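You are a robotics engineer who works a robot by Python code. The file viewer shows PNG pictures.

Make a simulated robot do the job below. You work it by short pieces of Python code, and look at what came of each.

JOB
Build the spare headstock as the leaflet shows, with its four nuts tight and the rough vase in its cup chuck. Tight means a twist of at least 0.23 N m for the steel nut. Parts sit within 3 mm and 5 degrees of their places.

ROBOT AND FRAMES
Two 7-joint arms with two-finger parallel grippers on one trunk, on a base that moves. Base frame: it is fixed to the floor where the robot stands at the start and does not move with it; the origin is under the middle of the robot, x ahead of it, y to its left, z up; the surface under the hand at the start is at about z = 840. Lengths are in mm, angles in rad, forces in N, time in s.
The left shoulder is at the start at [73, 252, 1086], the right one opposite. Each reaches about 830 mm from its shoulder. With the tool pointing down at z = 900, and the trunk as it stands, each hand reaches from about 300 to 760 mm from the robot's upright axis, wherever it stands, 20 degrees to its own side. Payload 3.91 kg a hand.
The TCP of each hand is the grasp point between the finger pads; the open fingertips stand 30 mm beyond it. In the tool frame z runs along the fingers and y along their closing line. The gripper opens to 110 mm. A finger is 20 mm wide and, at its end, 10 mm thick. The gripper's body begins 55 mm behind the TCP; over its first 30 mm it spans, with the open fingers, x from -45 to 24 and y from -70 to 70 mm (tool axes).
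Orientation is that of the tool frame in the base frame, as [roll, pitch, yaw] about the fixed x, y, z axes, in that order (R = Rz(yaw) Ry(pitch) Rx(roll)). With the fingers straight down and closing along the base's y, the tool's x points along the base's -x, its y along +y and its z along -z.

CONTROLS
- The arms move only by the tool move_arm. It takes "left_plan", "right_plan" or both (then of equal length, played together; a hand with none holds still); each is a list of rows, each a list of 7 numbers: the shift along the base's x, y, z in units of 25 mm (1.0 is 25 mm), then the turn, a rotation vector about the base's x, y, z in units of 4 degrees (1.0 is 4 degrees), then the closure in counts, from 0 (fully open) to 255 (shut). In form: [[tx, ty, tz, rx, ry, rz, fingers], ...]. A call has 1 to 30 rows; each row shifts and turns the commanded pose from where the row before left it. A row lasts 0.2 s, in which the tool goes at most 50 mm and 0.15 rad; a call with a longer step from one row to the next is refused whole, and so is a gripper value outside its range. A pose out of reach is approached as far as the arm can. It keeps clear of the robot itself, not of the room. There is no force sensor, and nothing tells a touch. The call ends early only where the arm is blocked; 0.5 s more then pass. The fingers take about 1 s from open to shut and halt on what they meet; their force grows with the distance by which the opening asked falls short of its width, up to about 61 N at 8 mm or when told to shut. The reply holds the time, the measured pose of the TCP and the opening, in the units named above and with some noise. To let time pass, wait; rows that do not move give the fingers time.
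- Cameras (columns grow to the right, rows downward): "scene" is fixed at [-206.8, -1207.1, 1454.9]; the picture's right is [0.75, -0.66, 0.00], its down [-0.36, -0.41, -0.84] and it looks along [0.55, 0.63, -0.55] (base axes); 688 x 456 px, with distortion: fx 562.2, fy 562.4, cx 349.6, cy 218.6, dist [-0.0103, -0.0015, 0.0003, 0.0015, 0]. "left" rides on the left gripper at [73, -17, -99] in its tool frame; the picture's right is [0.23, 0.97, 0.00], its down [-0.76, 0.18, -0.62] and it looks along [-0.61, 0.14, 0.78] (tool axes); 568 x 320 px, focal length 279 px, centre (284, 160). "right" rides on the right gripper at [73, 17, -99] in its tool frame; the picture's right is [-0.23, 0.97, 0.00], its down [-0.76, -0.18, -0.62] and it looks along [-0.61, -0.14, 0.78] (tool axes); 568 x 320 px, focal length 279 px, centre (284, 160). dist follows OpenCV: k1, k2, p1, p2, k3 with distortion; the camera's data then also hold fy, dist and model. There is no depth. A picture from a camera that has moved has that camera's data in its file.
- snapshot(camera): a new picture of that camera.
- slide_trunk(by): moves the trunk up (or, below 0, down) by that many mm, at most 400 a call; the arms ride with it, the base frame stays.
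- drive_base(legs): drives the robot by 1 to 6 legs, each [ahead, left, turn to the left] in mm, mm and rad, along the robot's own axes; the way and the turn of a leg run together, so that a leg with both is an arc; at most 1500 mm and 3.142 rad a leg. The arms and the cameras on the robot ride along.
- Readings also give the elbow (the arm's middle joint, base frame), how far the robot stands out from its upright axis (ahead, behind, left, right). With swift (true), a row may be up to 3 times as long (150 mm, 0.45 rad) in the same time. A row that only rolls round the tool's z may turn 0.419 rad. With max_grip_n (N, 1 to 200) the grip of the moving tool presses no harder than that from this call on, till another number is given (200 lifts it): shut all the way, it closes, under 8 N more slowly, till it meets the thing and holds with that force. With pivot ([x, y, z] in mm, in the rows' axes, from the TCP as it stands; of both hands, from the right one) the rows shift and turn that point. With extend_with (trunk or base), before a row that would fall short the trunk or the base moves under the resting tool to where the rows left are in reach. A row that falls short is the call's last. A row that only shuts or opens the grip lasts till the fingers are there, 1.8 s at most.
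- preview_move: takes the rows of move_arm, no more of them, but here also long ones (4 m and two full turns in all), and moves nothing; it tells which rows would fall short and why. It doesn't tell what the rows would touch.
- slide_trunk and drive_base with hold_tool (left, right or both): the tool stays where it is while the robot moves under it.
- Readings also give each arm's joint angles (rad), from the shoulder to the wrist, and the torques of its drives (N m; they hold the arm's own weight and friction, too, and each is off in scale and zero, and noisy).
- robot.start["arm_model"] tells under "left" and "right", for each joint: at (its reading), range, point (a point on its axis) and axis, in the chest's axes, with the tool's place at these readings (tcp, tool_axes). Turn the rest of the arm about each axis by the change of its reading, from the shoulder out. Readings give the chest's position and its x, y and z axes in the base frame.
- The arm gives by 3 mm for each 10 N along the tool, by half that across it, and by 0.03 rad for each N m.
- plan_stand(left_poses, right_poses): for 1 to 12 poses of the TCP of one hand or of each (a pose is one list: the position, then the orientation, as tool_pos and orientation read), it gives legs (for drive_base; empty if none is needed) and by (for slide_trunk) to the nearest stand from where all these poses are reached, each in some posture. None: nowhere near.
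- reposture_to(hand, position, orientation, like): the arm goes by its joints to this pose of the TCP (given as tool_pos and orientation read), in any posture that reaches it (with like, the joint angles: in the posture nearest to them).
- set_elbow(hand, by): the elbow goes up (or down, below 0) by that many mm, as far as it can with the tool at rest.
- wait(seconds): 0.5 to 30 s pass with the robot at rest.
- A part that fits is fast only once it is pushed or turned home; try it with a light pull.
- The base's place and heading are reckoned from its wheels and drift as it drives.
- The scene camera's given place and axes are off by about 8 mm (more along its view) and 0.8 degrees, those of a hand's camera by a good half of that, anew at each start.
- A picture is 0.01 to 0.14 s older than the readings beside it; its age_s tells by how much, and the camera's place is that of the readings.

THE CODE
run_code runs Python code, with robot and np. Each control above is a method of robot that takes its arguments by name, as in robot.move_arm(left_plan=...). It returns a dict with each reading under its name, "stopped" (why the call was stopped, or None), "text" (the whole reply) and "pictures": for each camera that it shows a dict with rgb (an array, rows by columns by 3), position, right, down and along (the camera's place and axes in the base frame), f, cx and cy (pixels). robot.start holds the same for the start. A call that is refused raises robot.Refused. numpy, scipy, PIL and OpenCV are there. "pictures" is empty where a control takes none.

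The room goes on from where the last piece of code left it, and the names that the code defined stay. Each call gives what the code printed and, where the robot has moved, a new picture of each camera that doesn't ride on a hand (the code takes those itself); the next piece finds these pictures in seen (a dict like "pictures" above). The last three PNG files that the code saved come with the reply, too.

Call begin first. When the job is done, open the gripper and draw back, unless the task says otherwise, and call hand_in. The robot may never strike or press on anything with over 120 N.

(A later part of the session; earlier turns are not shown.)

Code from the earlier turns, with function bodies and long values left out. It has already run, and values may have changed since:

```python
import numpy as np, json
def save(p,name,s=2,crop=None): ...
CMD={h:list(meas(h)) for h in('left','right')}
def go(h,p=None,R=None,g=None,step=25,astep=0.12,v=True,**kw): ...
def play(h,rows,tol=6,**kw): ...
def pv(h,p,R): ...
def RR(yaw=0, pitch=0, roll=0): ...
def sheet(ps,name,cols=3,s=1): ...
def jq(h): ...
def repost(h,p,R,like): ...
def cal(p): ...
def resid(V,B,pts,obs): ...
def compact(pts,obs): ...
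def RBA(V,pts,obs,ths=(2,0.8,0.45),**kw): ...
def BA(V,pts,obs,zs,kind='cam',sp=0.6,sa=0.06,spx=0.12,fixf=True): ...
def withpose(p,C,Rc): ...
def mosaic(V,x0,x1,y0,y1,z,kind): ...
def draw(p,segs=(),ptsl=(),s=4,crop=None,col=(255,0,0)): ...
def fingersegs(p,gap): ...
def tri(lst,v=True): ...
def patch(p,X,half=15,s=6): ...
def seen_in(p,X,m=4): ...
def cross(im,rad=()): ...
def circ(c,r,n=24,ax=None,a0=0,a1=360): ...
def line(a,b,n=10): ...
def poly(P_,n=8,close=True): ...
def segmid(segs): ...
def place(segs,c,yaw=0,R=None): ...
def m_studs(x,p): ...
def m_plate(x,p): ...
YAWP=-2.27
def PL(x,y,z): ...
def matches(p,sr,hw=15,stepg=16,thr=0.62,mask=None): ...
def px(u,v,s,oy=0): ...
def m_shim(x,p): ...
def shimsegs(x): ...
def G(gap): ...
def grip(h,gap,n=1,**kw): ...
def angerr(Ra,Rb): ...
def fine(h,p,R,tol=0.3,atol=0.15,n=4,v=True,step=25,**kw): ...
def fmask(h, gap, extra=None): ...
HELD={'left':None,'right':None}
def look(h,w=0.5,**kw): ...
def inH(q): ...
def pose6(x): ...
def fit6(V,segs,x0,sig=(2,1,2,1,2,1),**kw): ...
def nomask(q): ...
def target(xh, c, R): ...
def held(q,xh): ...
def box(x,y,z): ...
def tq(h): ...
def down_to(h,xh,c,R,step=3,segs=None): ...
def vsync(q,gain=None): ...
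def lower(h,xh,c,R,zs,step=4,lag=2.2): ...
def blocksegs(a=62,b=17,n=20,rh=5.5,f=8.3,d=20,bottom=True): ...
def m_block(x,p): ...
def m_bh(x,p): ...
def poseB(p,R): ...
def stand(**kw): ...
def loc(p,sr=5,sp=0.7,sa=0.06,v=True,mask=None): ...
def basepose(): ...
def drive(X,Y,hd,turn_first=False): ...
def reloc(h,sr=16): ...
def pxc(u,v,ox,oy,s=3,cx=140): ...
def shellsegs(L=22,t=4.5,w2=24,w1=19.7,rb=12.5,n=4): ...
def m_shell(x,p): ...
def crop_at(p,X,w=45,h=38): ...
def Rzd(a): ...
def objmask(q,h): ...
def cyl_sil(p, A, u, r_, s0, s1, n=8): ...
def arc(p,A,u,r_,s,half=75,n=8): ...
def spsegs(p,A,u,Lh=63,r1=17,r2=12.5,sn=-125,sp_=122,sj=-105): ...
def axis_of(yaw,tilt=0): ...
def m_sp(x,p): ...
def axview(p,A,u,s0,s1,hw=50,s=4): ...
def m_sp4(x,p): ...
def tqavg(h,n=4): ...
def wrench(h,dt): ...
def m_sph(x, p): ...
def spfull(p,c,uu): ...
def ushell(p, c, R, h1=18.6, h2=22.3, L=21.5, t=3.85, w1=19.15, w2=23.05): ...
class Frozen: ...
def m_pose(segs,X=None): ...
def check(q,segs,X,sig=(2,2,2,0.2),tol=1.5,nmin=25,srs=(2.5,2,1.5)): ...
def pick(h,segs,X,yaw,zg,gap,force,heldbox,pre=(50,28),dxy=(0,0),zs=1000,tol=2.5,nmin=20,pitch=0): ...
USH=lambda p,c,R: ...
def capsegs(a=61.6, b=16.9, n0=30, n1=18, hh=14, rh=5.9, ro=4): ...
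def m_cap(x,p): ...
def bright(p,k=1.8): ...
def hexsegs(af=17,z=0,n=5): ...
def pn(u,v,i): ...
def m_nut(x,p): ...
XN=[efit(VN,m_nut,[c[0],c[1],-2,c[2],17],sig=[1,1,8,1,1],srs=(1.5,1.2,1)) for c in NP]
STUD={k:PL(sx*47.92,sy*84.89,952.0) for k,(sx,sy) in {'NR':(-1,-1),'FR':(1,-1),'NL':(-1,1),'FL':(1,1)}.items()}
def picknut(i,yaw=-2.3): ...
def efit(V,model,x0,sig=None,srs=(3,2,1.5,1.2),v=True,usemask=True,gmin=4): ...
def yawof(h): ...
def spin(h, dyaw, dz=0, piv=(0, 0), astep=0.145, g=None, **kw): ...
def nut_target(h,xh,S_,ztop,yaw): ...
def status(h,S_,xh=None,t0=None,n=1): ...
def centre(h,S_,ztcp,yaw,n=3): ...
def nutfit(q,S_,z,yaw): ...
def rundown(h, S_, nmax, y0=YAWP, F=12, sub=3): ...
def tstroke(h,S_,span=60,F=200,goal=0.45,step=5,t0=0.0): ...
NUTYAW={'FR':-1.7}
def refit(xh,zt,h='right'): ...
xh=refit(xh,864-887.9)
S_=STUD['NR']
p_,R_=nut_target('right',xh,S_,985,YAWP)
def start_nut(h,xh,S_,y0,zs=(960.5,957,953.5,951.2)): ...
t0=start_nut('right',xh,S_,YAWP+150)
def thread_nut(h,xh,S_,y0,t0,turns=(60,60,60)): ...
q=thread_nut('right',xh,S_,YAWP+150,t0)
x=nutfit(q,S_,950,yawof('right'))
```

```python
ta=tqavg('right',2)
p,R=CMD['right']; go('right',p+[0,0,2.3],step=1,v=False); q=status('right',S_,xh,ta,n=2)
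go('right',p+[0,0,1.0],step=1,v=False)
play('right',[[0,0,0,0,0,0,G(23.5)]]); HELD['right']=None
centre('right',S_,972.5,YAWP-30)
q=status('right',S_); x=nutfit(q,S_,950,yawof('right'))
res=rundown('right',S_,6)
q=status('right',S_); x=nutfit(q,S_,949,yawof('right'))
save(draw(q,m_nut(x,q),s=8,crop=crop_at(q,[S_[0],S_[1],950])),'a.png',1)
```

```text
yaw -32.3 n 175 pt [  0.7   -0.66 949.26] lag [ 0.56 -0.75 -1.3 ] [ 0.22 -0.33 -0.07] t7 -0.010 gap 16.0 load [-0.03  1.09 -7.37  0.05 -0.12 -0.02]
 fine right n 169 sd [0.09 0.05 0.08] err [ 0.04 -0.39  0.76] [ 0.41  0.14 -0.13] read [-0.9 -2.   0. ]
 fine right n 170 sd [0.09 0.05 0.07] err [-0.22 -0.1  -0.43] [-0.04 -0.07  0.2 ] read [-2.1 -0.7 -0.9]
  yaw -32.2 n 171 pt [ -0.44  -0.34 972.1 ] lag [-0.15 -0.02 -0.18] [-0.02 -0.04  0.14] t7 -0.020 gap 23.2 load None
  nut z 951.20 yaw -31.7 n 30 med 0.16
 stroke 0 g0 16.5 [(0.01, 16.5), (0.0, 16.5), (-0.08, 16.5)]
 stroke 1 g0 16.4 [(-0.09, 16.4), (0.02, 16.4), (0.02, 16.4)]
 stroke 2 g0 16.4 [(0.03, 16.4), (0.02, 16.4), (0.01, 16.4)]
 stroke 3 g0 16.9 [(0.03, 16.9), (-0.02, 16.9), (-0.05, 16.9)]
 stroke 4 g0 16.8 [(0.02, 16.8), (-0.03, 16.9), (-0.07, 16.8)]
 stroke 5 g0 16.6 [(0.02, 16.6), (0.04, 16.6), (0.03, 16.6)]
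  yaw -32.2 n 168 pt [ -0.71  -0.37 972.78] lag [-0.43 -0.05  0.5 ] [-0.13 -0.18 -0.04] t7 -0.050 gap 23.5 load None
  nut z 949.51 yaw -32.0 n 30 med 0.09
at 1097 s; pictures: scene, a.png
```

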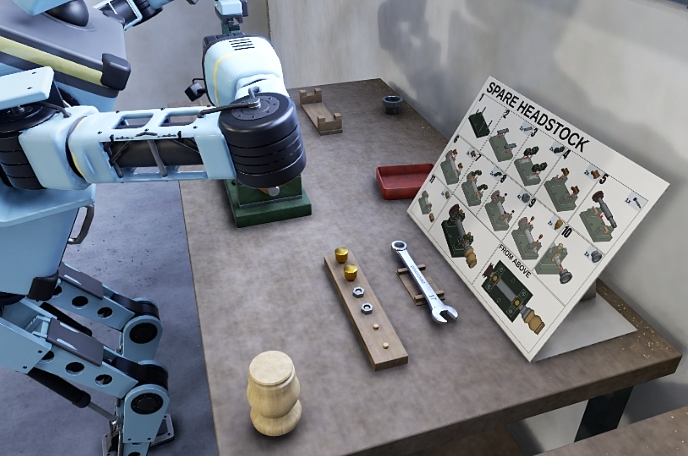

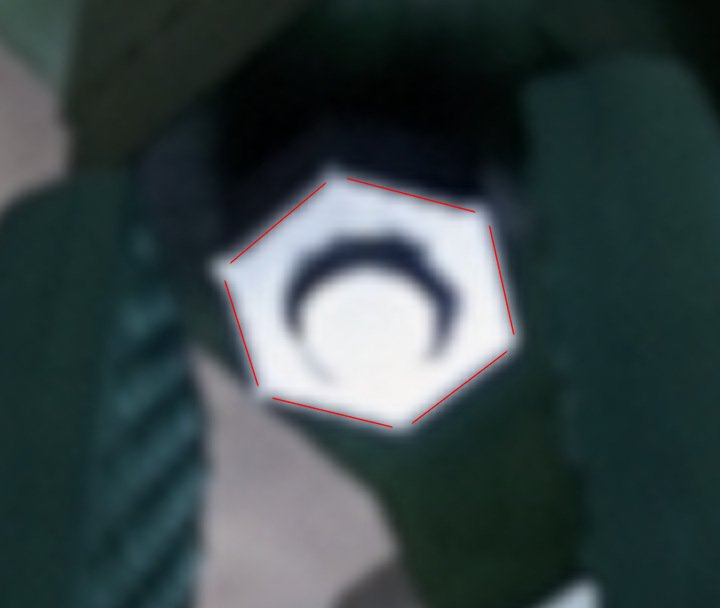

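```python
def run_to_seat(h,S_,plan=((971.5,6),(970.7,6),(970.0,6)),y0=YAWP):
    for z,n in plan:
        centre(h,S_,z,y0-30)
        res=rundown(h,S_,n,y0=y0)
        q=status(h,S_); x=nutfit(q,S_,z-24,yawof(h))
        if res: break
    return res,q,x
res,q,x=run_to_seat('right',S_)
save(draw(q,m_nut(x,q),s=8,crop=crop_at(q,[S_[0],S_[1],946])),'a.png',1)
```

```text
fine right n 170 sd [0.09 0.05 0.07] err [ 0.42  0.46 -0.02] [-0.13 -0.15  0.02] read [-0.4  2.  -0.1]
 stroke 0 g0 16.6 [(-0.01, 16.6), (-0.01, 16.6), (0.02, 16.6)]
 stroke 1 g0 16.2 [(0.04, 16.2), (0.02, 16.2), (0.02, 16.2)]
 stroke 2 g0 16.6 [(0.04, 16.6), (0.01, 16.6), (0.02, 16.6)]
 stroke 3 g0 16.4 [(0.03, 16.4), (0.04, 16.4), (0.0, 16.4)]
 stroke 4 g0 16.6 [(0.02, 16.4), (0.02, 16.4), (0.0, 16.4)]
 stroke 5 g0 16.7 [(0.01, 16.7), (0.05, 16.7), (-0.05, 16.7)]
  yaw -32.3 n 167 pt [  0.17  -0.69 971.37] lag [ 0.13 -0.64 -0.12] [-0.03 -0.05 -0.18] t7 -0.020 gap 23.4 load None
  nut z 948.18 yaw -32.3 n 30 med 0.06
 fine right n 168 sd [0.1  0.05 0.08] err [-0.52 -0.08  0.76] [-0.06 -0.07 -0.17] read [-1.2  0.1  0.4]
 fine right n 164 sd [0.1  0.06 0.08] err [ 0.37 -0.39 -0.43] [-0.1  -0.11 -0.19] read [-0.5 -1.4 -1.5]
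 stroke 0 g0 16.5 [(0.01, 16.5), (0.03, 16.5), (-0.01, 16.5)]
 stroke 1 g0 16.6 [(-0.03, 16.6), (-0.06, 16.6), (0.02, 16.6)]
 stroke 2 g0 16.8 [(-0.03, 16.8), (-0.09, 16.8), (-0.02, 16.8)]
 stroke 3 g0 16.6 [(0.03, 16.6), (0.04, 16.6), (0.05, 16.6)]
 stroke 4 g0 16.3 [(0.03, 16.3), (-0.04, 16.3), (0.04, 16.3)]
 stroke 5 g0 16.5 [(0.06, 16.5), (0.08, 16.5), (0.09, 16.6)]
  yaw -32.3 n 163 pt [ -0.12  -0.38 970.92] lag [-0.13  0.09  0.43] [ 0.02  0.1  -0.2 ] t7 -0.040 gap 23.6 load None
  nut z 946.79 yaw -30.5 n 30 med 0.10
 fine right n 165 sd [0.09 0.06 0.08] err [ 0.08 -0.07  0.86] [-0.02  0.07 -0.27] read [-0.5 -0.1  0.7]
 fine right n 163 sd [0.09 0.06 0.08] err [-0.97  0.2  -0.29] [-0.04  0.03 -0.27] read [-2.1  0.2 -0.9]
 fine right n 163 sd [0.1  0.06 0.08] err [-0.98  0.28 -0.19] [-0.03  0.04 -0.26] read [-2.   0.2 -0.9]
 stroke 0 g0 16.7 [(0.07, 17.3), (0.06, 18.5)] RESIST at yaw -12.37560593135958
  yaw -12.4 n 144 pt [ -0.08  -0.33 969.35] lag [ 0.48 -0.15 -0.55] [-0.1   0.04  0.19] t7 0.040 gap 18.5 load None
  nut z 946.81 yaw 5.5 n 30 med 0.15
at 1192 s; pictures: scene, a.png
```

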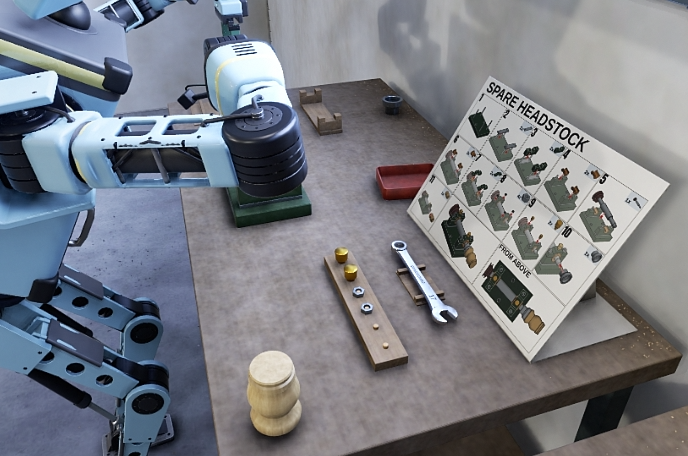

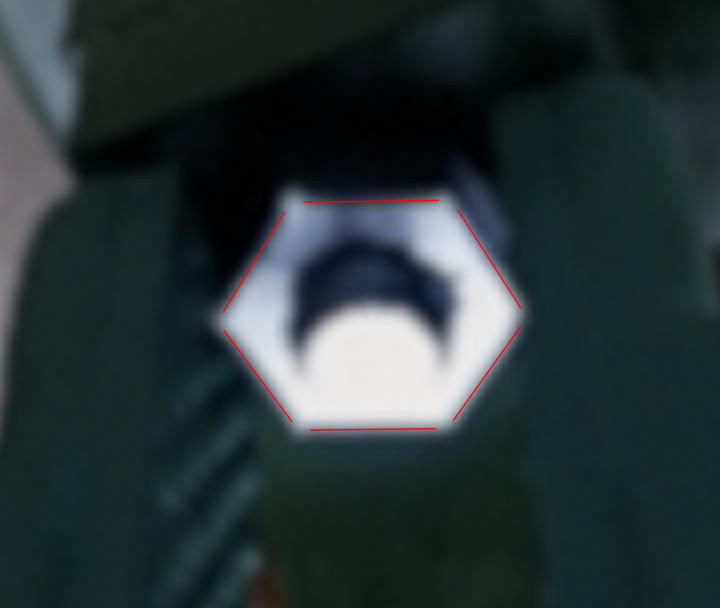

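```python
def tighten(h,S_,ztcp,yn,y0=YAWP,goal=0.45,nmax=4):
    # yn: present yaw of the nut's flats
    for k in range(nmax):
        play(h,[[0,0,0,0,0,0,G(24)]])
        ys=y0+30-((y0+30-yn)%60)
        if ys-(y0-30)<12: ys+=60
        if ys>y0+36: ys-=60
        spin(h,ys-yawof(h),0,(0,0.33)); centre(h,S_,ztcp,ys,n=2)
        q=status(h,S_); x=nutfit(q,S_,946,ys)
        if abs(x[2]-ys)>3: print('not square'); return None
        d,t=tstroke(h,S_,span=ys-(y0-33),goal=goal)
        q=status(h,S_); x=nutfit(q,S_,946,yawof(h)); yn=x[2]
        if t>=goal-0.02: break
    play(h,[[0,0,0,0,0,0,G(24)]])
    q=status(h,S_); x=nutfit(q,S_,946,yawof(h)); return q,x
q,x=tighten('right',S_,970.3,5.5)
save(draw(q,m_nut(x,q),s=8,crop=crop_at(q,[S_[0],S_[1],946])),'a.png',1)
```

```text
fine right n 95 sd [0.11 0.1  0.19] err [-0.08  0.07 -0.46] [0.19 0.13 0.  ] read [-1.2  0.3 -1.6]
  yaw 5.5 n 98 pt [ -0.12  -0.22 969.81] lag [-0.12  0.07 -0.26] [0.11 0.07 0.01] t7 0.020 gap 24.2 load None
  nut z 947.17 yaw 6.0 n 30 med 0.07
[(0, 0.03, 16.1), (5, 0.2, 16.1), (10, 0.21, 16.1), (15, 0.2, 16.1), (20, 0.27, 16.1), (25, 0.14, 16.1), (30, 0.26, 16.1), (35, 0.25, 16.1), (40, 0.29, 16.1), (40.8, 0.18, 16.1)]
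  yaw -35.3 n 163 pt [ -0.02  -0.57 969.89] lag [ 0.21 -0.34 -0.18] [-0.05 -0.02  0.36] t7 0.200 gap 16.1 load None
  nut z 946.41 yaw -34.2 n 26 med 0.16
 fine right n 64 sd [0.11 0.13 0.23] err [-0.23  0.08  0.87] [0.27 0.09 0.11] read [-0.4 -0.4 -0.3]
 fine right n 63 sd [0.1  0.13 0.12] err [ 0.44 -0.1  -0.58] [0.17 0.08 0.13] read [-0.5  0.1 -1.1]
  yaw 25.8 n 66 pt [  0.57  -0.4  969.76] lag [ 0.2  -0.05 -0.25] [0.11 0.05 0.06] t7 0.000 gap 23.8 load None
  nut z 946.26 yaw 24.8 n 30 med 0.09
[(0, -0.06, 16.0), (5, 0.27, 16.0), (10, 0.28, 16.0), (15, 0.18, 16.0), (20, 0.31, 16.0), (25, 0.27, 16.0), (30, 0.34, 16.0), (35, 0.32, 16.0), (40, 0.34, 16.0), (45, 0.28, 16.0), (50, 0.38, 16.0), (55, 0.33, 16.0), (60, 0.37, 16.0), (np.float64(61.0), 0.39, 16.0)]
  yaw -35.2 n 167 pt [  0.35  -0.94 969.41] lag [ 0.32 -0.62 -0.6 ] [0.19 0.15 0.41] t7 0.230 gap 15.9 load None
  nut z 946.37 yaw -34.3 n 26 med 0.13
 fine right n 63 sd [0.1  0.12 0.11] err [ 0.45 -0.36  0.25] [0.13 0.16 0.03] read [-0.8 -0.6 -0.4]
  yaw 25.7 n 69 pt [  0.53  -0.79 970.58] lag [ 0.16 -0.31  0.15] [0.11 0.08 0.01] t7 -0.030 gap 23.9 load None
  nut z 946.09 yaw 25.5 n 30 med 0.14
[(0, -0.01, 16.0), (5, 0.39, 16.0), (10, 0.36, 16.0), (15, 0.43, 16.0), (20, 0.38, 16.0), (25, 0.43, 16.0), (30, 0.43, 16.0), (35, 0.47, 16.0), (40, 0.48, 16.0)]
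  yaw -14.3 n 160 pt [  0.57  -0.49 970.31] lag [ 0.43  0.02 -0.12] [-0.16  0.16  0.47] t7 0.280 gap 16.0 load None
  nut z 946.38 yaw -12.7 n 27 med 0.15
  yaw -14.3 n 155 pt [  0.6   -0.52 970.3 ] lag [ 0.46 -0.02 -0.13] [-0.15  0.16 -0.08] t7 0.000 gap 23.8 load None
  nut z 946.59 yaw -12.9 n 30 med 0.09
at 1229 s; pictures: scene, a.png
```

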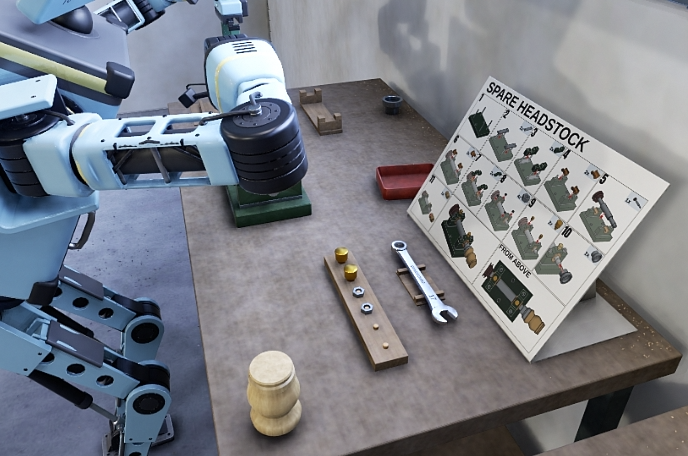

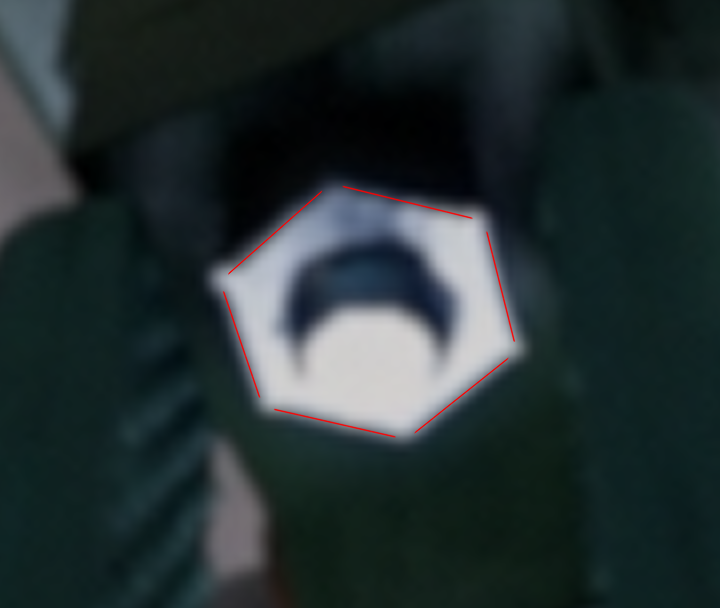

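```python
NUTYAW['NR']=-12.9
p,R=CMD['right']; go('right',p+[0,0,45],R,step=8,v=False)
go('left',[430,290,1080],RR(0))
go('right',[XN[1][0],XN[1][1],1020],RR(-2.3),step=35,v=False)
xh=picknut(1); print(xh)
```

```text
left at [ 429.098  288.823 1078.   ] err [-0.9 -1.2 -2. ] [-0.3 -0.2  0.2] gap 110.1
loc right n 16 med 0.30 d [-0.88 -0.73  0.37 -0.03  0.01 -0.08] sd [0.13 0.17 0.11] tcp [ 488.19 -596.44  927.06] vs cmd [-0.03  1.38 -0.34] [-0.44 -0.03 -0.31]
 check [ 488.205 -597.867   -2.279  863.947] n 30 med 0.12 OK
loc right n 9 med 0.23 d [-0.09  1.92  0.92  0.01 -0.    0.04] sd [0.21 0.15 0.24] tcp [ 488.23 -598.36  900.88] vs cmd [ 0.03 -0.49 -0.52] [ 0.  -0.2 -0.3]
 check [ 488.189 -597.93    -2.434  863.829] n 30 med 0.16 OK
right at [ 487.119 -598.47   885.9  ] err [-1.1 -0.5 -1.5] [ 0.1 -0.3  0.3] gap 25.1
loc right n 8 med 0.26 d [-0.69  0.33  0.75  0.    0.    0.03] sd [0.22 0.15 0.23] tcp [ 487.55 -597.89  887.57] vs cmd [-0.64  0.04  0.17] [ 0.03 -0.25  0.29]
right gap 16.1
loc right n 5 med 0.41 d [-0.72  0.42  0.72  0.01 -0.    0.04] sd [0.32 0.2  0.33] tcp [ 488.08 -598.11  887.54] vs cmd [-0.1  -0.18  0.14] [ 0.04 -0.26  0.29]
loc right n 13 med 0.23 d [ 0.95 -0.75 -1.1  -0.02  0.   -0.01] sd [0.23 0.17 0.25] tcp [ 488.56 -597.13  912.  ] vs cmd [ 0.37  0.8  -0.4 ] [ 0.08 -0.18  0.32]
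fit [  0.983   0.127  -0.003 -25.759] 
  sd [0.199 0.062 0.272 0.325] n 55 med px 0.2
[  0.983   0.127 -25.759   0.      0.     -0.003]
at 1243 s; pictures: scene, pick.png
```

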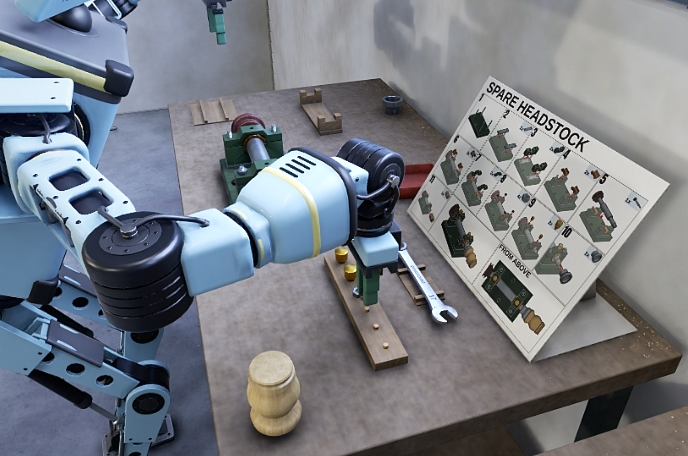

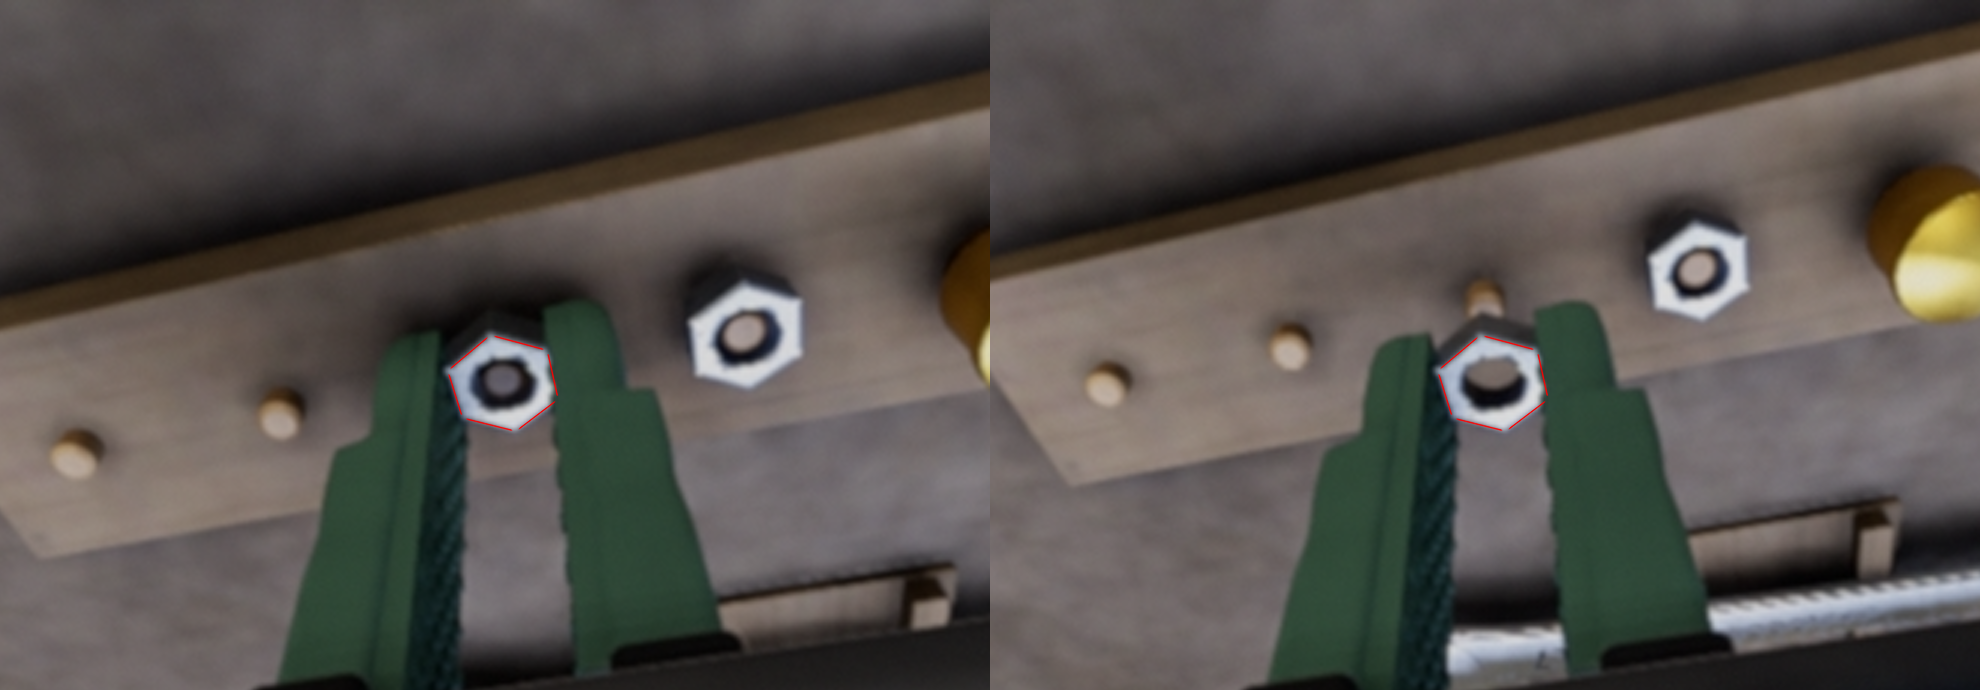

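```python
go('right',CMD['right'][0]*[1,1,0]+[0,0,1020],step=25,v=False)
xh=refit(xh,864-887.6); print(xh)
xh[0]=xh[0]+0.23; xh[1]=0.25; xh[5]=0
S_=STUD['NL']
p_,R_=nut_target('right',xh,S_,996,YAWP); go('right',p_,R_,step=35)
for y in (YAWP+150,YAWP+90,YAWP-30):
    p_,R_=nut_target('right',xh,S_,975,y); print(y,pv('right',p_,R_)[:150])
q=look('right'); vsync(q)
p_,R_=nut_target('right',xh,S_,983,YAWP); go('right',p_,R_,step=10)
q=look('right'); vsync(q); save(draw(q,[circ(S_,4)],s=3),'a.png',1)
```

```text
fit [ -0.606   0.261  -0.024 -23.6    16.096] 
  sd [0.061 0.056 0.45  0.02  0.086] n 29 med px 0.19
[ -0.606   0.261 -23.6     0.      0.     -0.024]
right at [ 380.443  -75.037 1019.6  ] err [-0.7 -1.1 -0. ] [-0.  -0.1  0.3] gap 16.1
147.73 every row is in reach
87.73 every row is in reach
-32.27 every row is in reach
loc right n 129 med 0.20 d [-0.38 -0.59 -0.77  0.   -0.02  0.04] sd [0.09 0.12 0.07] tcp [ 378.94  -75.23 1018.45] vs cmd [-2.2  -1.34 -1.15] [-0.02  0.06  0.31]
right at [ 380.983  -74.501 1007.   ] err [-0.2 -0.6  0.4] [ 0.1 -0.1  0.3] gap 16.1
loc right n 111 med 0.26 d [ 0.8  -1.5  -0.26  0.    0.02  0.15] sd [0.1  0.13 0.08] tcp [ 381.28  -74.59 1007.01] vs cmd [ 0.13 -0.69  0.41] [-0.03  0.06  0.28]
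at 1250 s; pictures: scene, a.png
```

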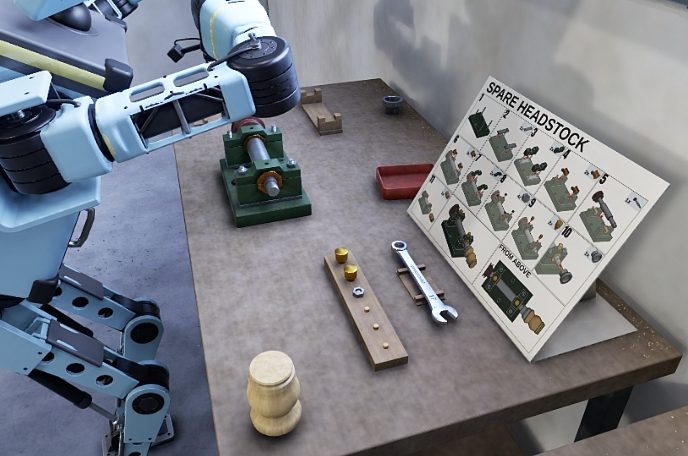

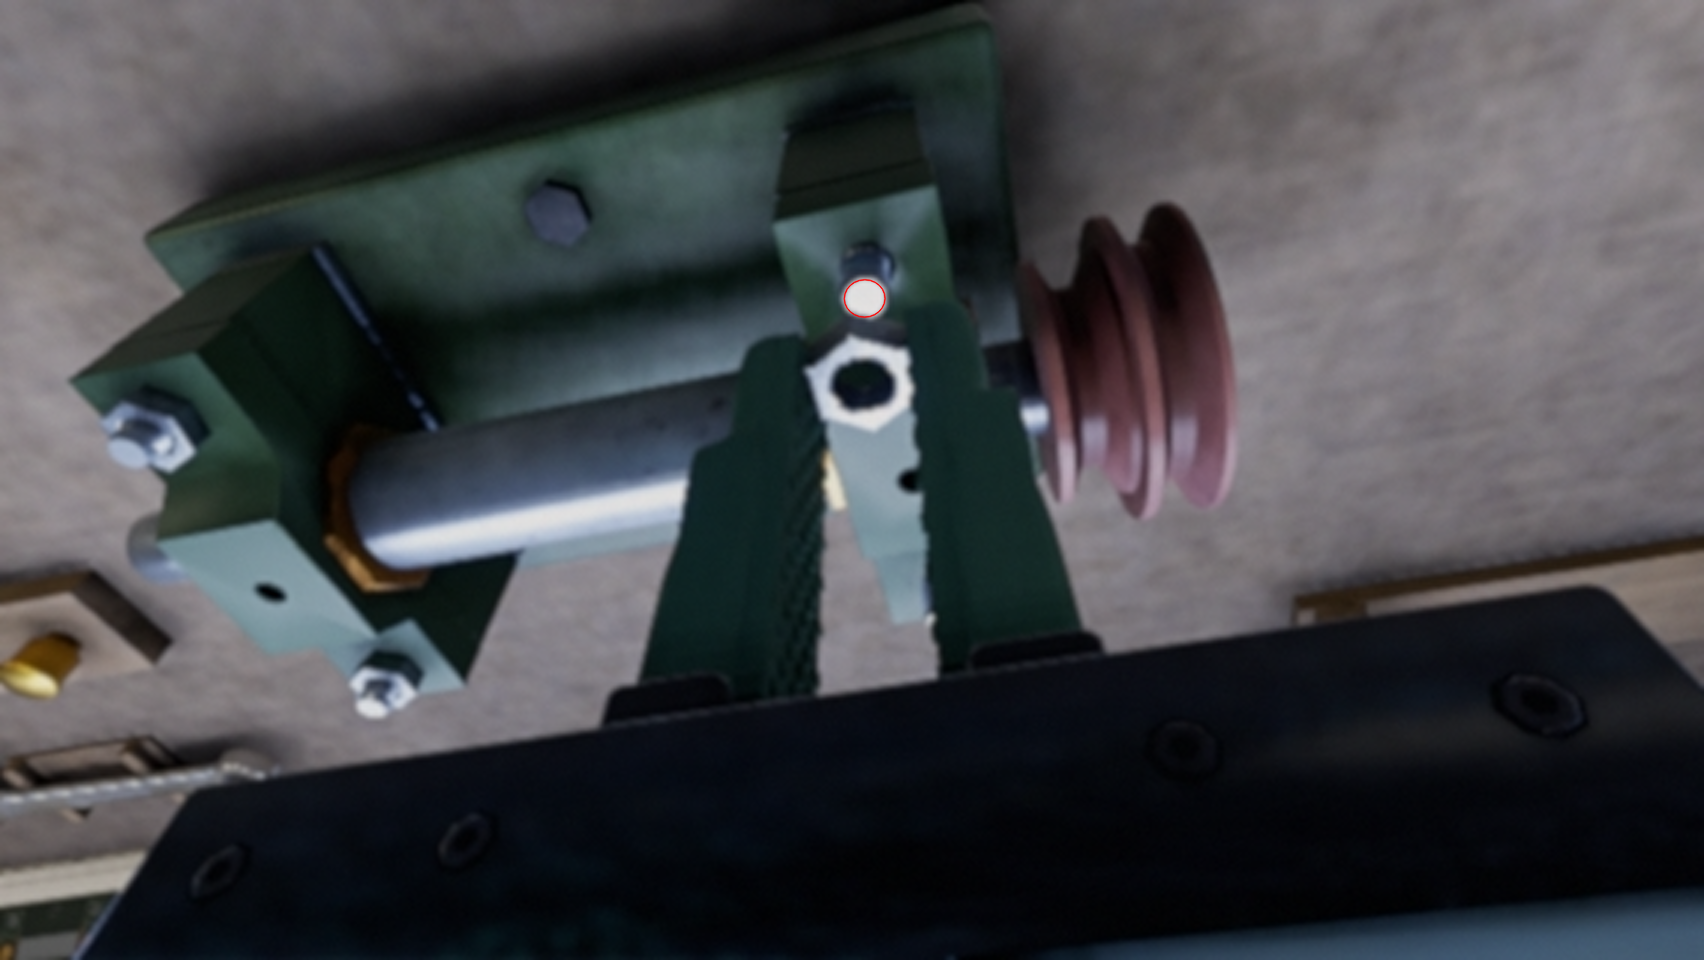

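```python
xh[0]=-0.2; xh[2]=-23.75
t0=start_nut('right',xh,S_,YAWP+150)
```

```text
loc right n 135 med 0.12 d [-0.04 -1.81 -0.41  0.11 -0.05  0.1 ] sd [0.13 0.08 0.1 ] tcp [381.74 -72.55 999.27] vs cmd [0.99 0.76 0.52] [ 0.1  -0.05 -0.26]
 fine right n 116 sd [0.13 0.08 0.08] err [1.34 0.67 0.19] [ 0.11 -0.04 -0.25] read [ 1.5  0.  -0.4]
 fine right n 111 sd [0.13 0.08 0.08] err [ 0.69 -0.25  0.21] [ 0.1  -0.09  0.22] read [ 0.8 -0.5 -0.9]
 fine right n 114 sd [0.13 0.08 0.09] err [-0.1   0.05  0.14] [ 0.11 -0.04  0.22] read [-0.8  0.3  0.3]
  yaw 147.7 n 106 pt [  0.05   0.07 962.13] lag [0.04 0.02 1.63] [ 0.12 -0.03  0.23] t7 -0.030 gap 16.1 load [ 0.07 -0.05  0.15  0.01 -0.01 -0.02]
LAG
at 1262 s; pictures: scene, a.png
```

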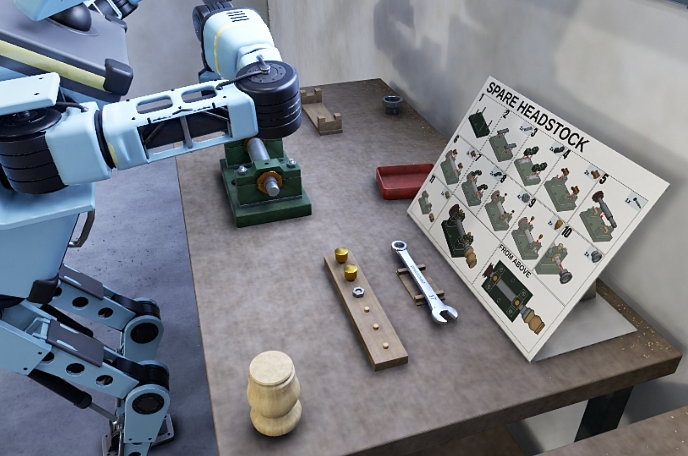

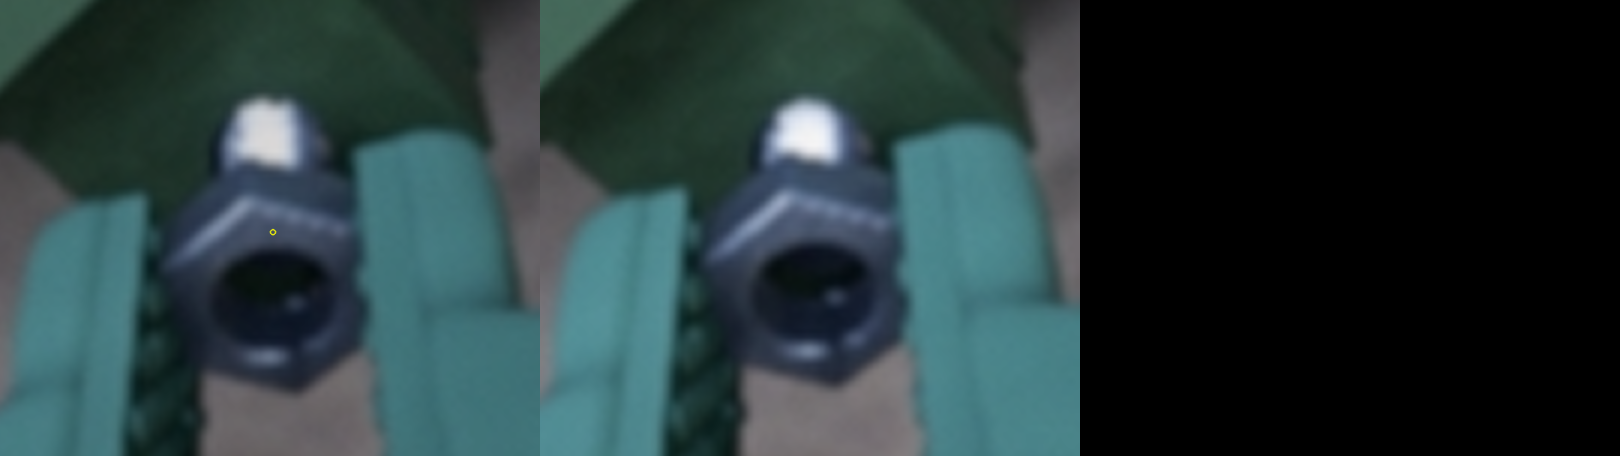

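```python
def slide_on(h,xh,S_,y0,t0,zs):
    ims=[]
    for z in zs:
        p_,R_=nut_target(h,xh,S_,z,y0); go(h,p_,R_,step=1.5,v=False); q=status(h,S_,xh,t0); ims.append(draw(q,s=6,crop=crop_at(q,S_)))
        if q['t'][2]-p_[2]>2: print('LAG'); break
    sheet(ims,'a.png',3); return q
q=slide_on('right',xh,S_,YAWP+150,t0,(957.5,954,951.2))
```

```text
yaw 147.7 n 107 pt [  0.09   0.37 958.3 ] lag [0.08 0.33 0.8 ] [ 0.1  -0.02  0.22] t7 -0.020 gap 16.1 load [-0.35 -0.72  0.42  0.15 -0.04 -0.01]
  yaw 147.7 n 97 pt [ -0.43   0.09 954.47] lag [-0.4   0.03  0.47] [0.15 0.08 0.24] t7 -0.020 gap 16.1 load [-1.34  2.83  1.14 -0.23  0.23 -0.01]
  yaw 147.7 n 95 pt [ -0.58   0.36 951.33] lag [-0.53  0.31  0.13] [0.13 0.13 0.26] t7 0.000 gap 16.1 load [-2.17  1.29  0.45  0.11  0.22  0.01]
at 1265 s; pictures: scene, a.png
```

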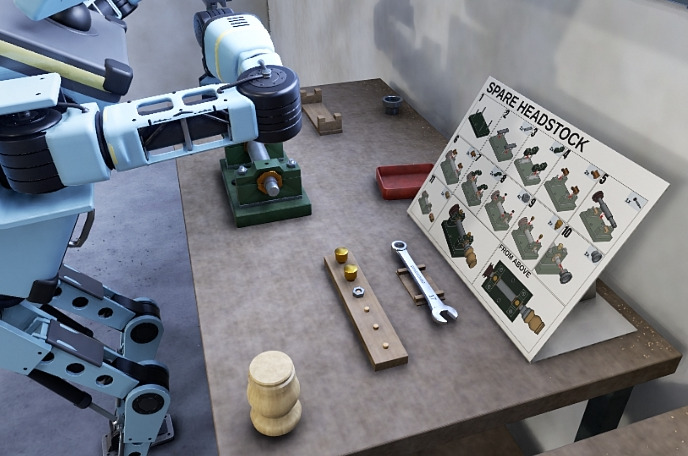

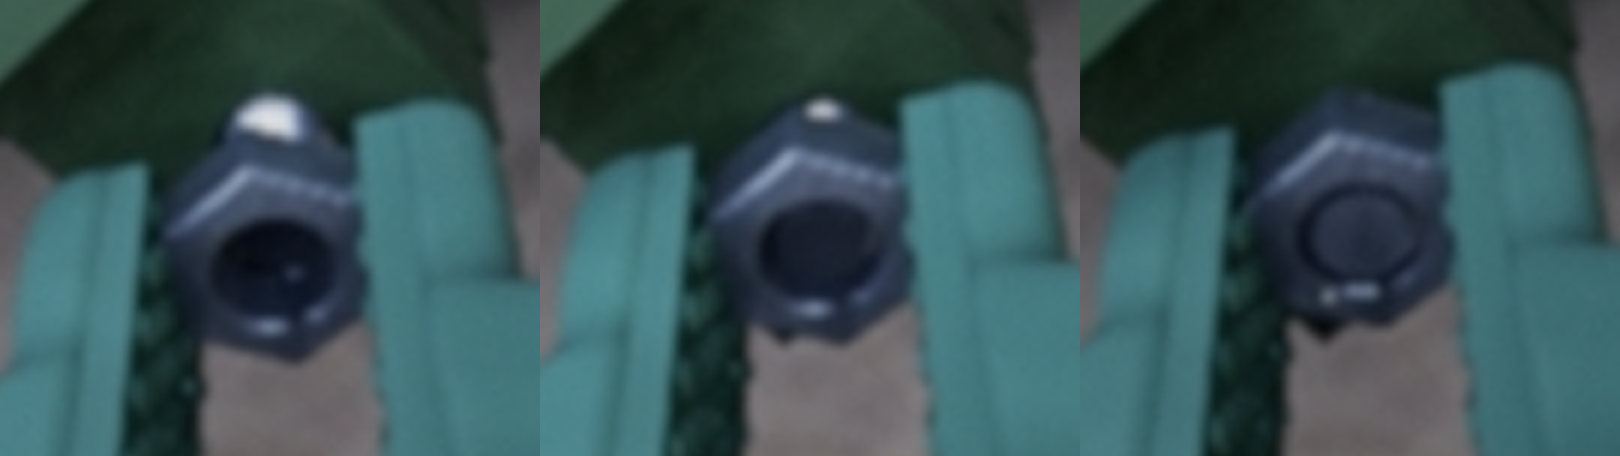

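```python
q=thread_nut('right',xh,S_,YAWP+150,t0)
x=nutfit(q,S_,950,yawof('right'))
save(draw(q,m_nut(x,q),s=8,crop=crop_at(q,[S_[0],S_[1],950])),'a.png',1)
ta=tqavg('right',2)
p,R=CMD['right']; go('right',p+[0,0,2.3],step=1,v=False); q=status('right',S_,xh,ta,n=2)
go('right',p+[0,0,1.0],step=1,v=False)
```

```text
yaw 147.7 n 90 pt [ -0.97   0.26 949.92] lag [-0.91  0.18 -0.08] [0.17 0.14 0.25] t7 -0.010 gap 16.1 load [-2.55  1.56  0.04  0.11  0.15 -0.  ]
  yaw 147.7 n 90 pt [ -0.98   0.26 949.94] lag [-0.93  0.19  0.94] [0.17 0.13 0.23] t7 0.000 gap 16.1 load [-1.86  0.97  2.91  0.1   0.16  0.01]
  t7 now -0.03
  yaw 87.7 n 88 pt [  0.09   0.72 949.84] lag [0.15 0.71 1.09] [ 0.03  0.16 -0.08] t7 -0.050 gap 16.1 load None
  t7 now -0.01
  yaw 27.7 n 67 pt [  0.49   0.02 949.36] lag [ 0.44 -0.12  0.86] [ 0.33 -0.13 -0.  ] t7 0.010 gap 16.1 load None
  t7 now 0.01
  yaw -32.3 n 114 pt [  0.52  -0.64 949.  ] lag [ 0.44 -0.59  0.75] [-0.11 -0.2  -0.1 ] t7 0.000 gap 16.1 load None
  nut z 950.88 yaw -32.3 n 27 med 0.17
  yaw -32.3 n 115 pt [  0.46  -0.66 949.06] lag [ 0.39 -0.64 -1.49] [-0.04 -0.18  0.08] t7 -0.070 gap 16.1 load [-2.84  2.99 -6.24  0.28 -0.13 -0.08]
at 1281 s; pictures: scene, a.png
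```

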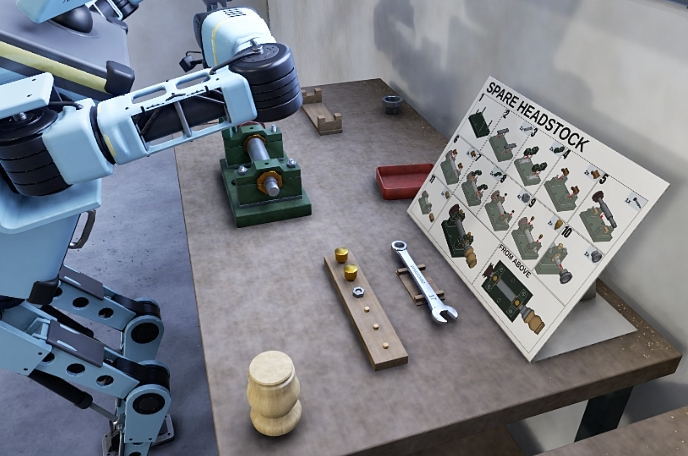

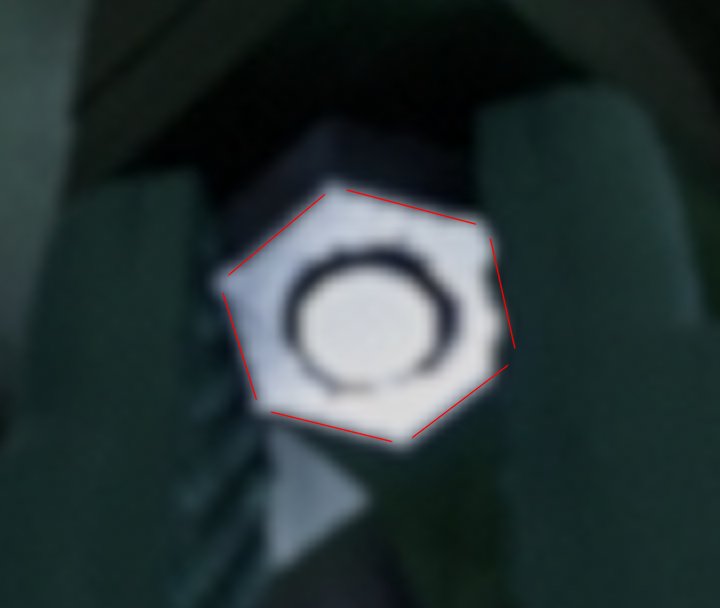

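```python
play('right',[[0,0,0,0,0,0,G(23.5)]]); HELD['right']=None
res,q,x=run_to_seat('right',S_,plan=((972.5,6),(971.5,6),(970.7,6)))
save(draw(q,m_nut(x,q),s=8,crop=crop_at(q,[S_[0],S_[1],946])),'a.png',1)
```

```text
fine right n 119 sd [0.12 0.07 0.07] err [-0.4  -0.31  1.41] [-0.04 -0.23  0.07] read [-0.3 -1.3  1.8]
 fine right n 115 sd [0.12 0.07 0.07] err [-0.16 -0.05  0.09] [-0.02 -0.17  0.07] read [-0.4 -0.8 -0.6]
 stroke 0 g0 16.6 [(0.01, 16.5), (0.0, 16.5), (0.04, 16.5)]
 stroke 1 g0 16.7 [(0.03, 16.7), (-0.01, 16.7), (-0.08, 16.7)]
 stroke 2 g0 16.6 [(0.02, 16.6), (-0.05, 16.6), (0.01, 16.6)]
 stroke 3 g0 16.5 [(0.04, 16.5), (-0.03, 16.5), (-0.05, 16.5)]
 stroke 4 g0 16.4 [(0.06, 16.4), (0.05, 16.4), (0.03, 16.4)]
 stroke 5 g0 16.5 [(0.06, 16.5), (0.02, 16.5), (-0.01, 16.5)]
  yaw -32.2 n 111 pt [ -0.55   0.33 972.12] lag [-0.29  0.64 -0.42] [ 0.17  0.17 -0.15] t7 -0.030 gap 23.8 load None
  nut z 949.78 yaw -32.1 n 30 med 0.09
 fine right n 109 sd [0.12 0.07 0.06] err [-0.38  0.6  -0.47] [ 0.14  0.09 -0.12] read [-0.1 -0.1 -0.6]
 fine right n 113 sd [0.12 0.07 0.06] err [ 0.46  0.15 -0.47] [ 0.15  0.07 -0.11] read [ 0.2  0.3 -0.3]
 stroke 0 g0 16.6 [(0.02, 16.6), (0.0, 16.6), (0.02, 16.6)]
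 stroke 1 g0 16.4 [(0.01, 16.4), (-0.06, 16.4), (0.02, 16.4)]
 stroke 2 g0 16.8 [(0.04, 16.8), (0.02, 16.8), (0.0, 16.8)]
 stroke 3 g0 16.7 [(-0.02, 16.7), (0.02, 16.7), (-0.04, 16.7)]
 stroke 4 g0 16.7 [(-0.03, 16.7), (0.03, 16.7), (-0.01, 16.7)]
 stroke 5 g0 16.6 [(-0.03, 16.2), (0.03, 16.2), (0.01, 16.2)]
  yaw -32.3 n 111 pt [ -0.19  -0.48 972.03] lag [-0.25 -0.28  0.77] [ 0.15  0.16 -0.41] t7 0.000 gap 23.5 load None
  nut z 948.42 yaw -32.6 n 30 med 0.07
 fine right n 112 sd [0.12 0.07 0.06] err [-0.31 -0.14  0.2 ] [ 0.18  0.12 -0.43] read [-0.7  0.5  0.1]
 fine right n 111 sd [0.12 0.07 0.07] err [-0.06 -0.38  0.61] [0.17 0.08 0.09] read [ 0.6 -0.6  0. ]
 fine right n 110 sd [0.12 0.07 0.06] err [0.33 0.71 0.68] [0.19 0.12 0.09] read [ 1.2 -0.6 -0.2]
 stroke 0 g0 16.6 [(0.04, 16.6), (0.01, 16.6), (-0.07, 16.4)]
 stroke 1 g0 16.3 [(0.02, 16.3), (0.06, 16.3), (0.02, 16.3)]
 stroke 2 g0 16.6 [(0.03, 16.6), (0.02, 16.6), (0.0, 16.6)]
 stroke 3 g0 16.8 [(-0.02, 16.4), (0.03, 16.4), (0.01, 16.4)]
 stroke 4 g0 16.7 [(0.02, 16.7), (0.02, 16.7), (0.03, 16.7)]
 stroke 5 g0 16.3 [(0.04, 16.3), (0.03, 16.3), (-0.04, 16.3)]
  yaw -32.2 n 109 pt [ -0.19  -0.47 970.71] lag [-0.18 -0.55 -0.33] [-0.07  0.05 -0.32] t7 -0.040 gap 23.6 load None
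  nut z 946.76 yaw -32.3 n 30 med 0.08
at 1411 s; pictures: scene, a.png
```

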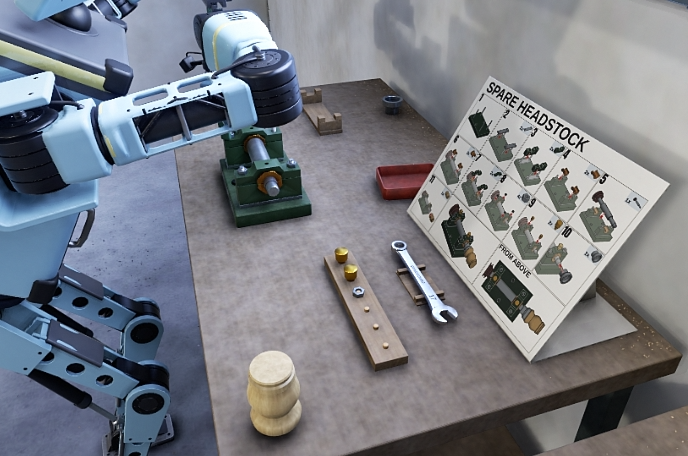

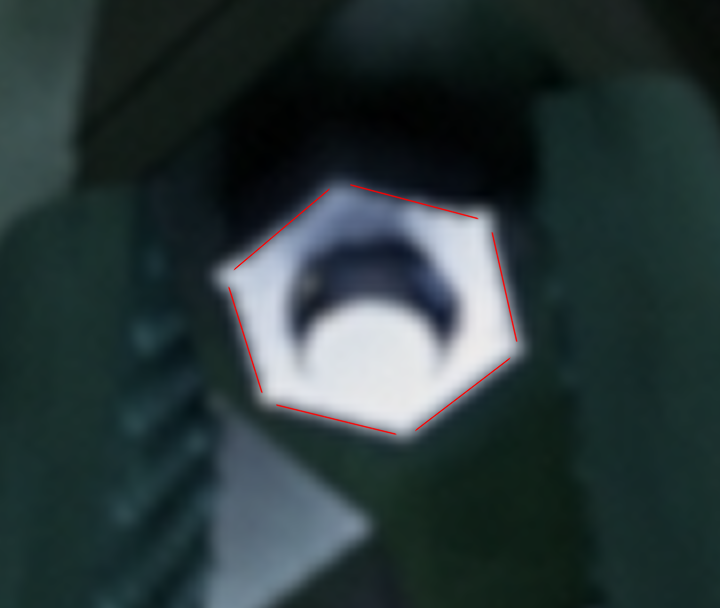

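```python
res=rundown('right',S_,2)
q=status('right',S_); x=nutfit(q,S_,946,yawof('right')); NUTYAW['NL']=x[2]
if res: play('right',[[0,0,0,0,0,0,G(23.5)]])
p,R=CMD['right']; go('right',p+[0,0,50],R,step=8,v=False)
go('right',[XN[0][0],XN[0][1],1020],RR(-2.3),step=35,v=False)
# views of the oil cups on the way
VO=[]
for pos,yaw in (((490,-540,960),-2.3),((490,-490,950),-2.3),((490,-490,950),-62.3),((490,-490,950),57.7)):
    go('right',pos,RR(yaw),step=25,v=False); q=look('right'); vsync(q); VO.append(q)
sheet([draw(q,s=2) for q in VO],'a.png',2)
```

```text
stroke 0 g0 16.7 [(0.04, 16.7), (0.02, 16.7), (0.02, 16.7)]
 stroke 1 g0 16.4 [(0.02, 16.3), (0.02, 16.3), (0.03, 16.3)]
  yaw -32.2 n 110 pt [ -0.73  -0.45 970.73] lag [-0.72 -0.52 -0.31] [-0.16 -0.18 -0.35] t7 -0.010 gap 23.5 load None
  nut z 946.01 yaw -32.3 n 30 med 0.07
loc right n 44 med 0.26 d [ 0.18  0.13  0.67 -0.08  0.02  0.03] sd [0.1  0.14 0.08] tcp [ 490.71 -541.03  958.75] vs cmd [ 0.71 -1.03 -1.25] [ 0.01 -0.15 -0.22]
loc right n 48 med 0.29 d [ 0.28 -0.38  0.49  0.04 -0.    0.07] sd [0.09 0.11 0.08] tcp [ 490.7  -488.98  949.28] vs cmd [ 0.7   1.02 -0.72] [-0.   -0.06 -0.21]
loc right n 97 med 0.24 d [ 0.92  0.17  0.06 -0.02 -0.    0.01] sd [0.08 0.07 0.07] tcp [ 488.79 -489.32  949.87] vs cmd [-1.21  0.68 -0.13] [-0.11 -0.   -0.08]
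loc right n 62 med 0.19 d [ 0.66  0.46  0.02  0.02  0.02 -0.01] sd [0.11 0.09 0.09] tcp [ 489.22 -489.    949.66] vs cmd [-0.78  1.   -0.34] [ 0.27 -0.1  -0.22]
at 1440 s; pictures: scene
```

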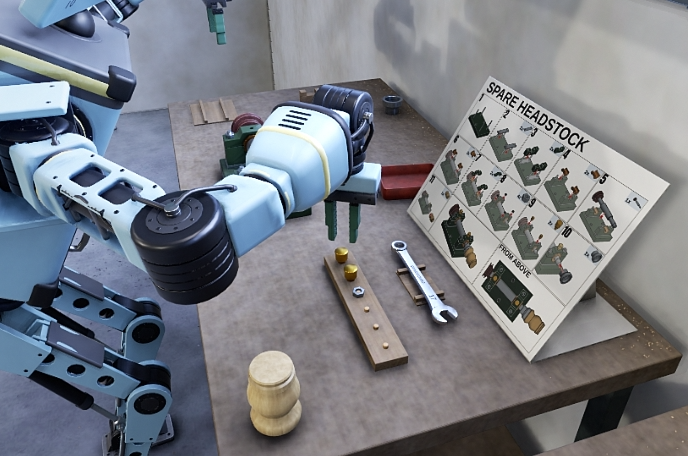

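```python
sheet([draw(q,s=3,crop=crop_at(q,[491,-510,870],130,85)) for q in VO],'b.png',2)
```

```text
at 1440 s; pictures: b.png
```

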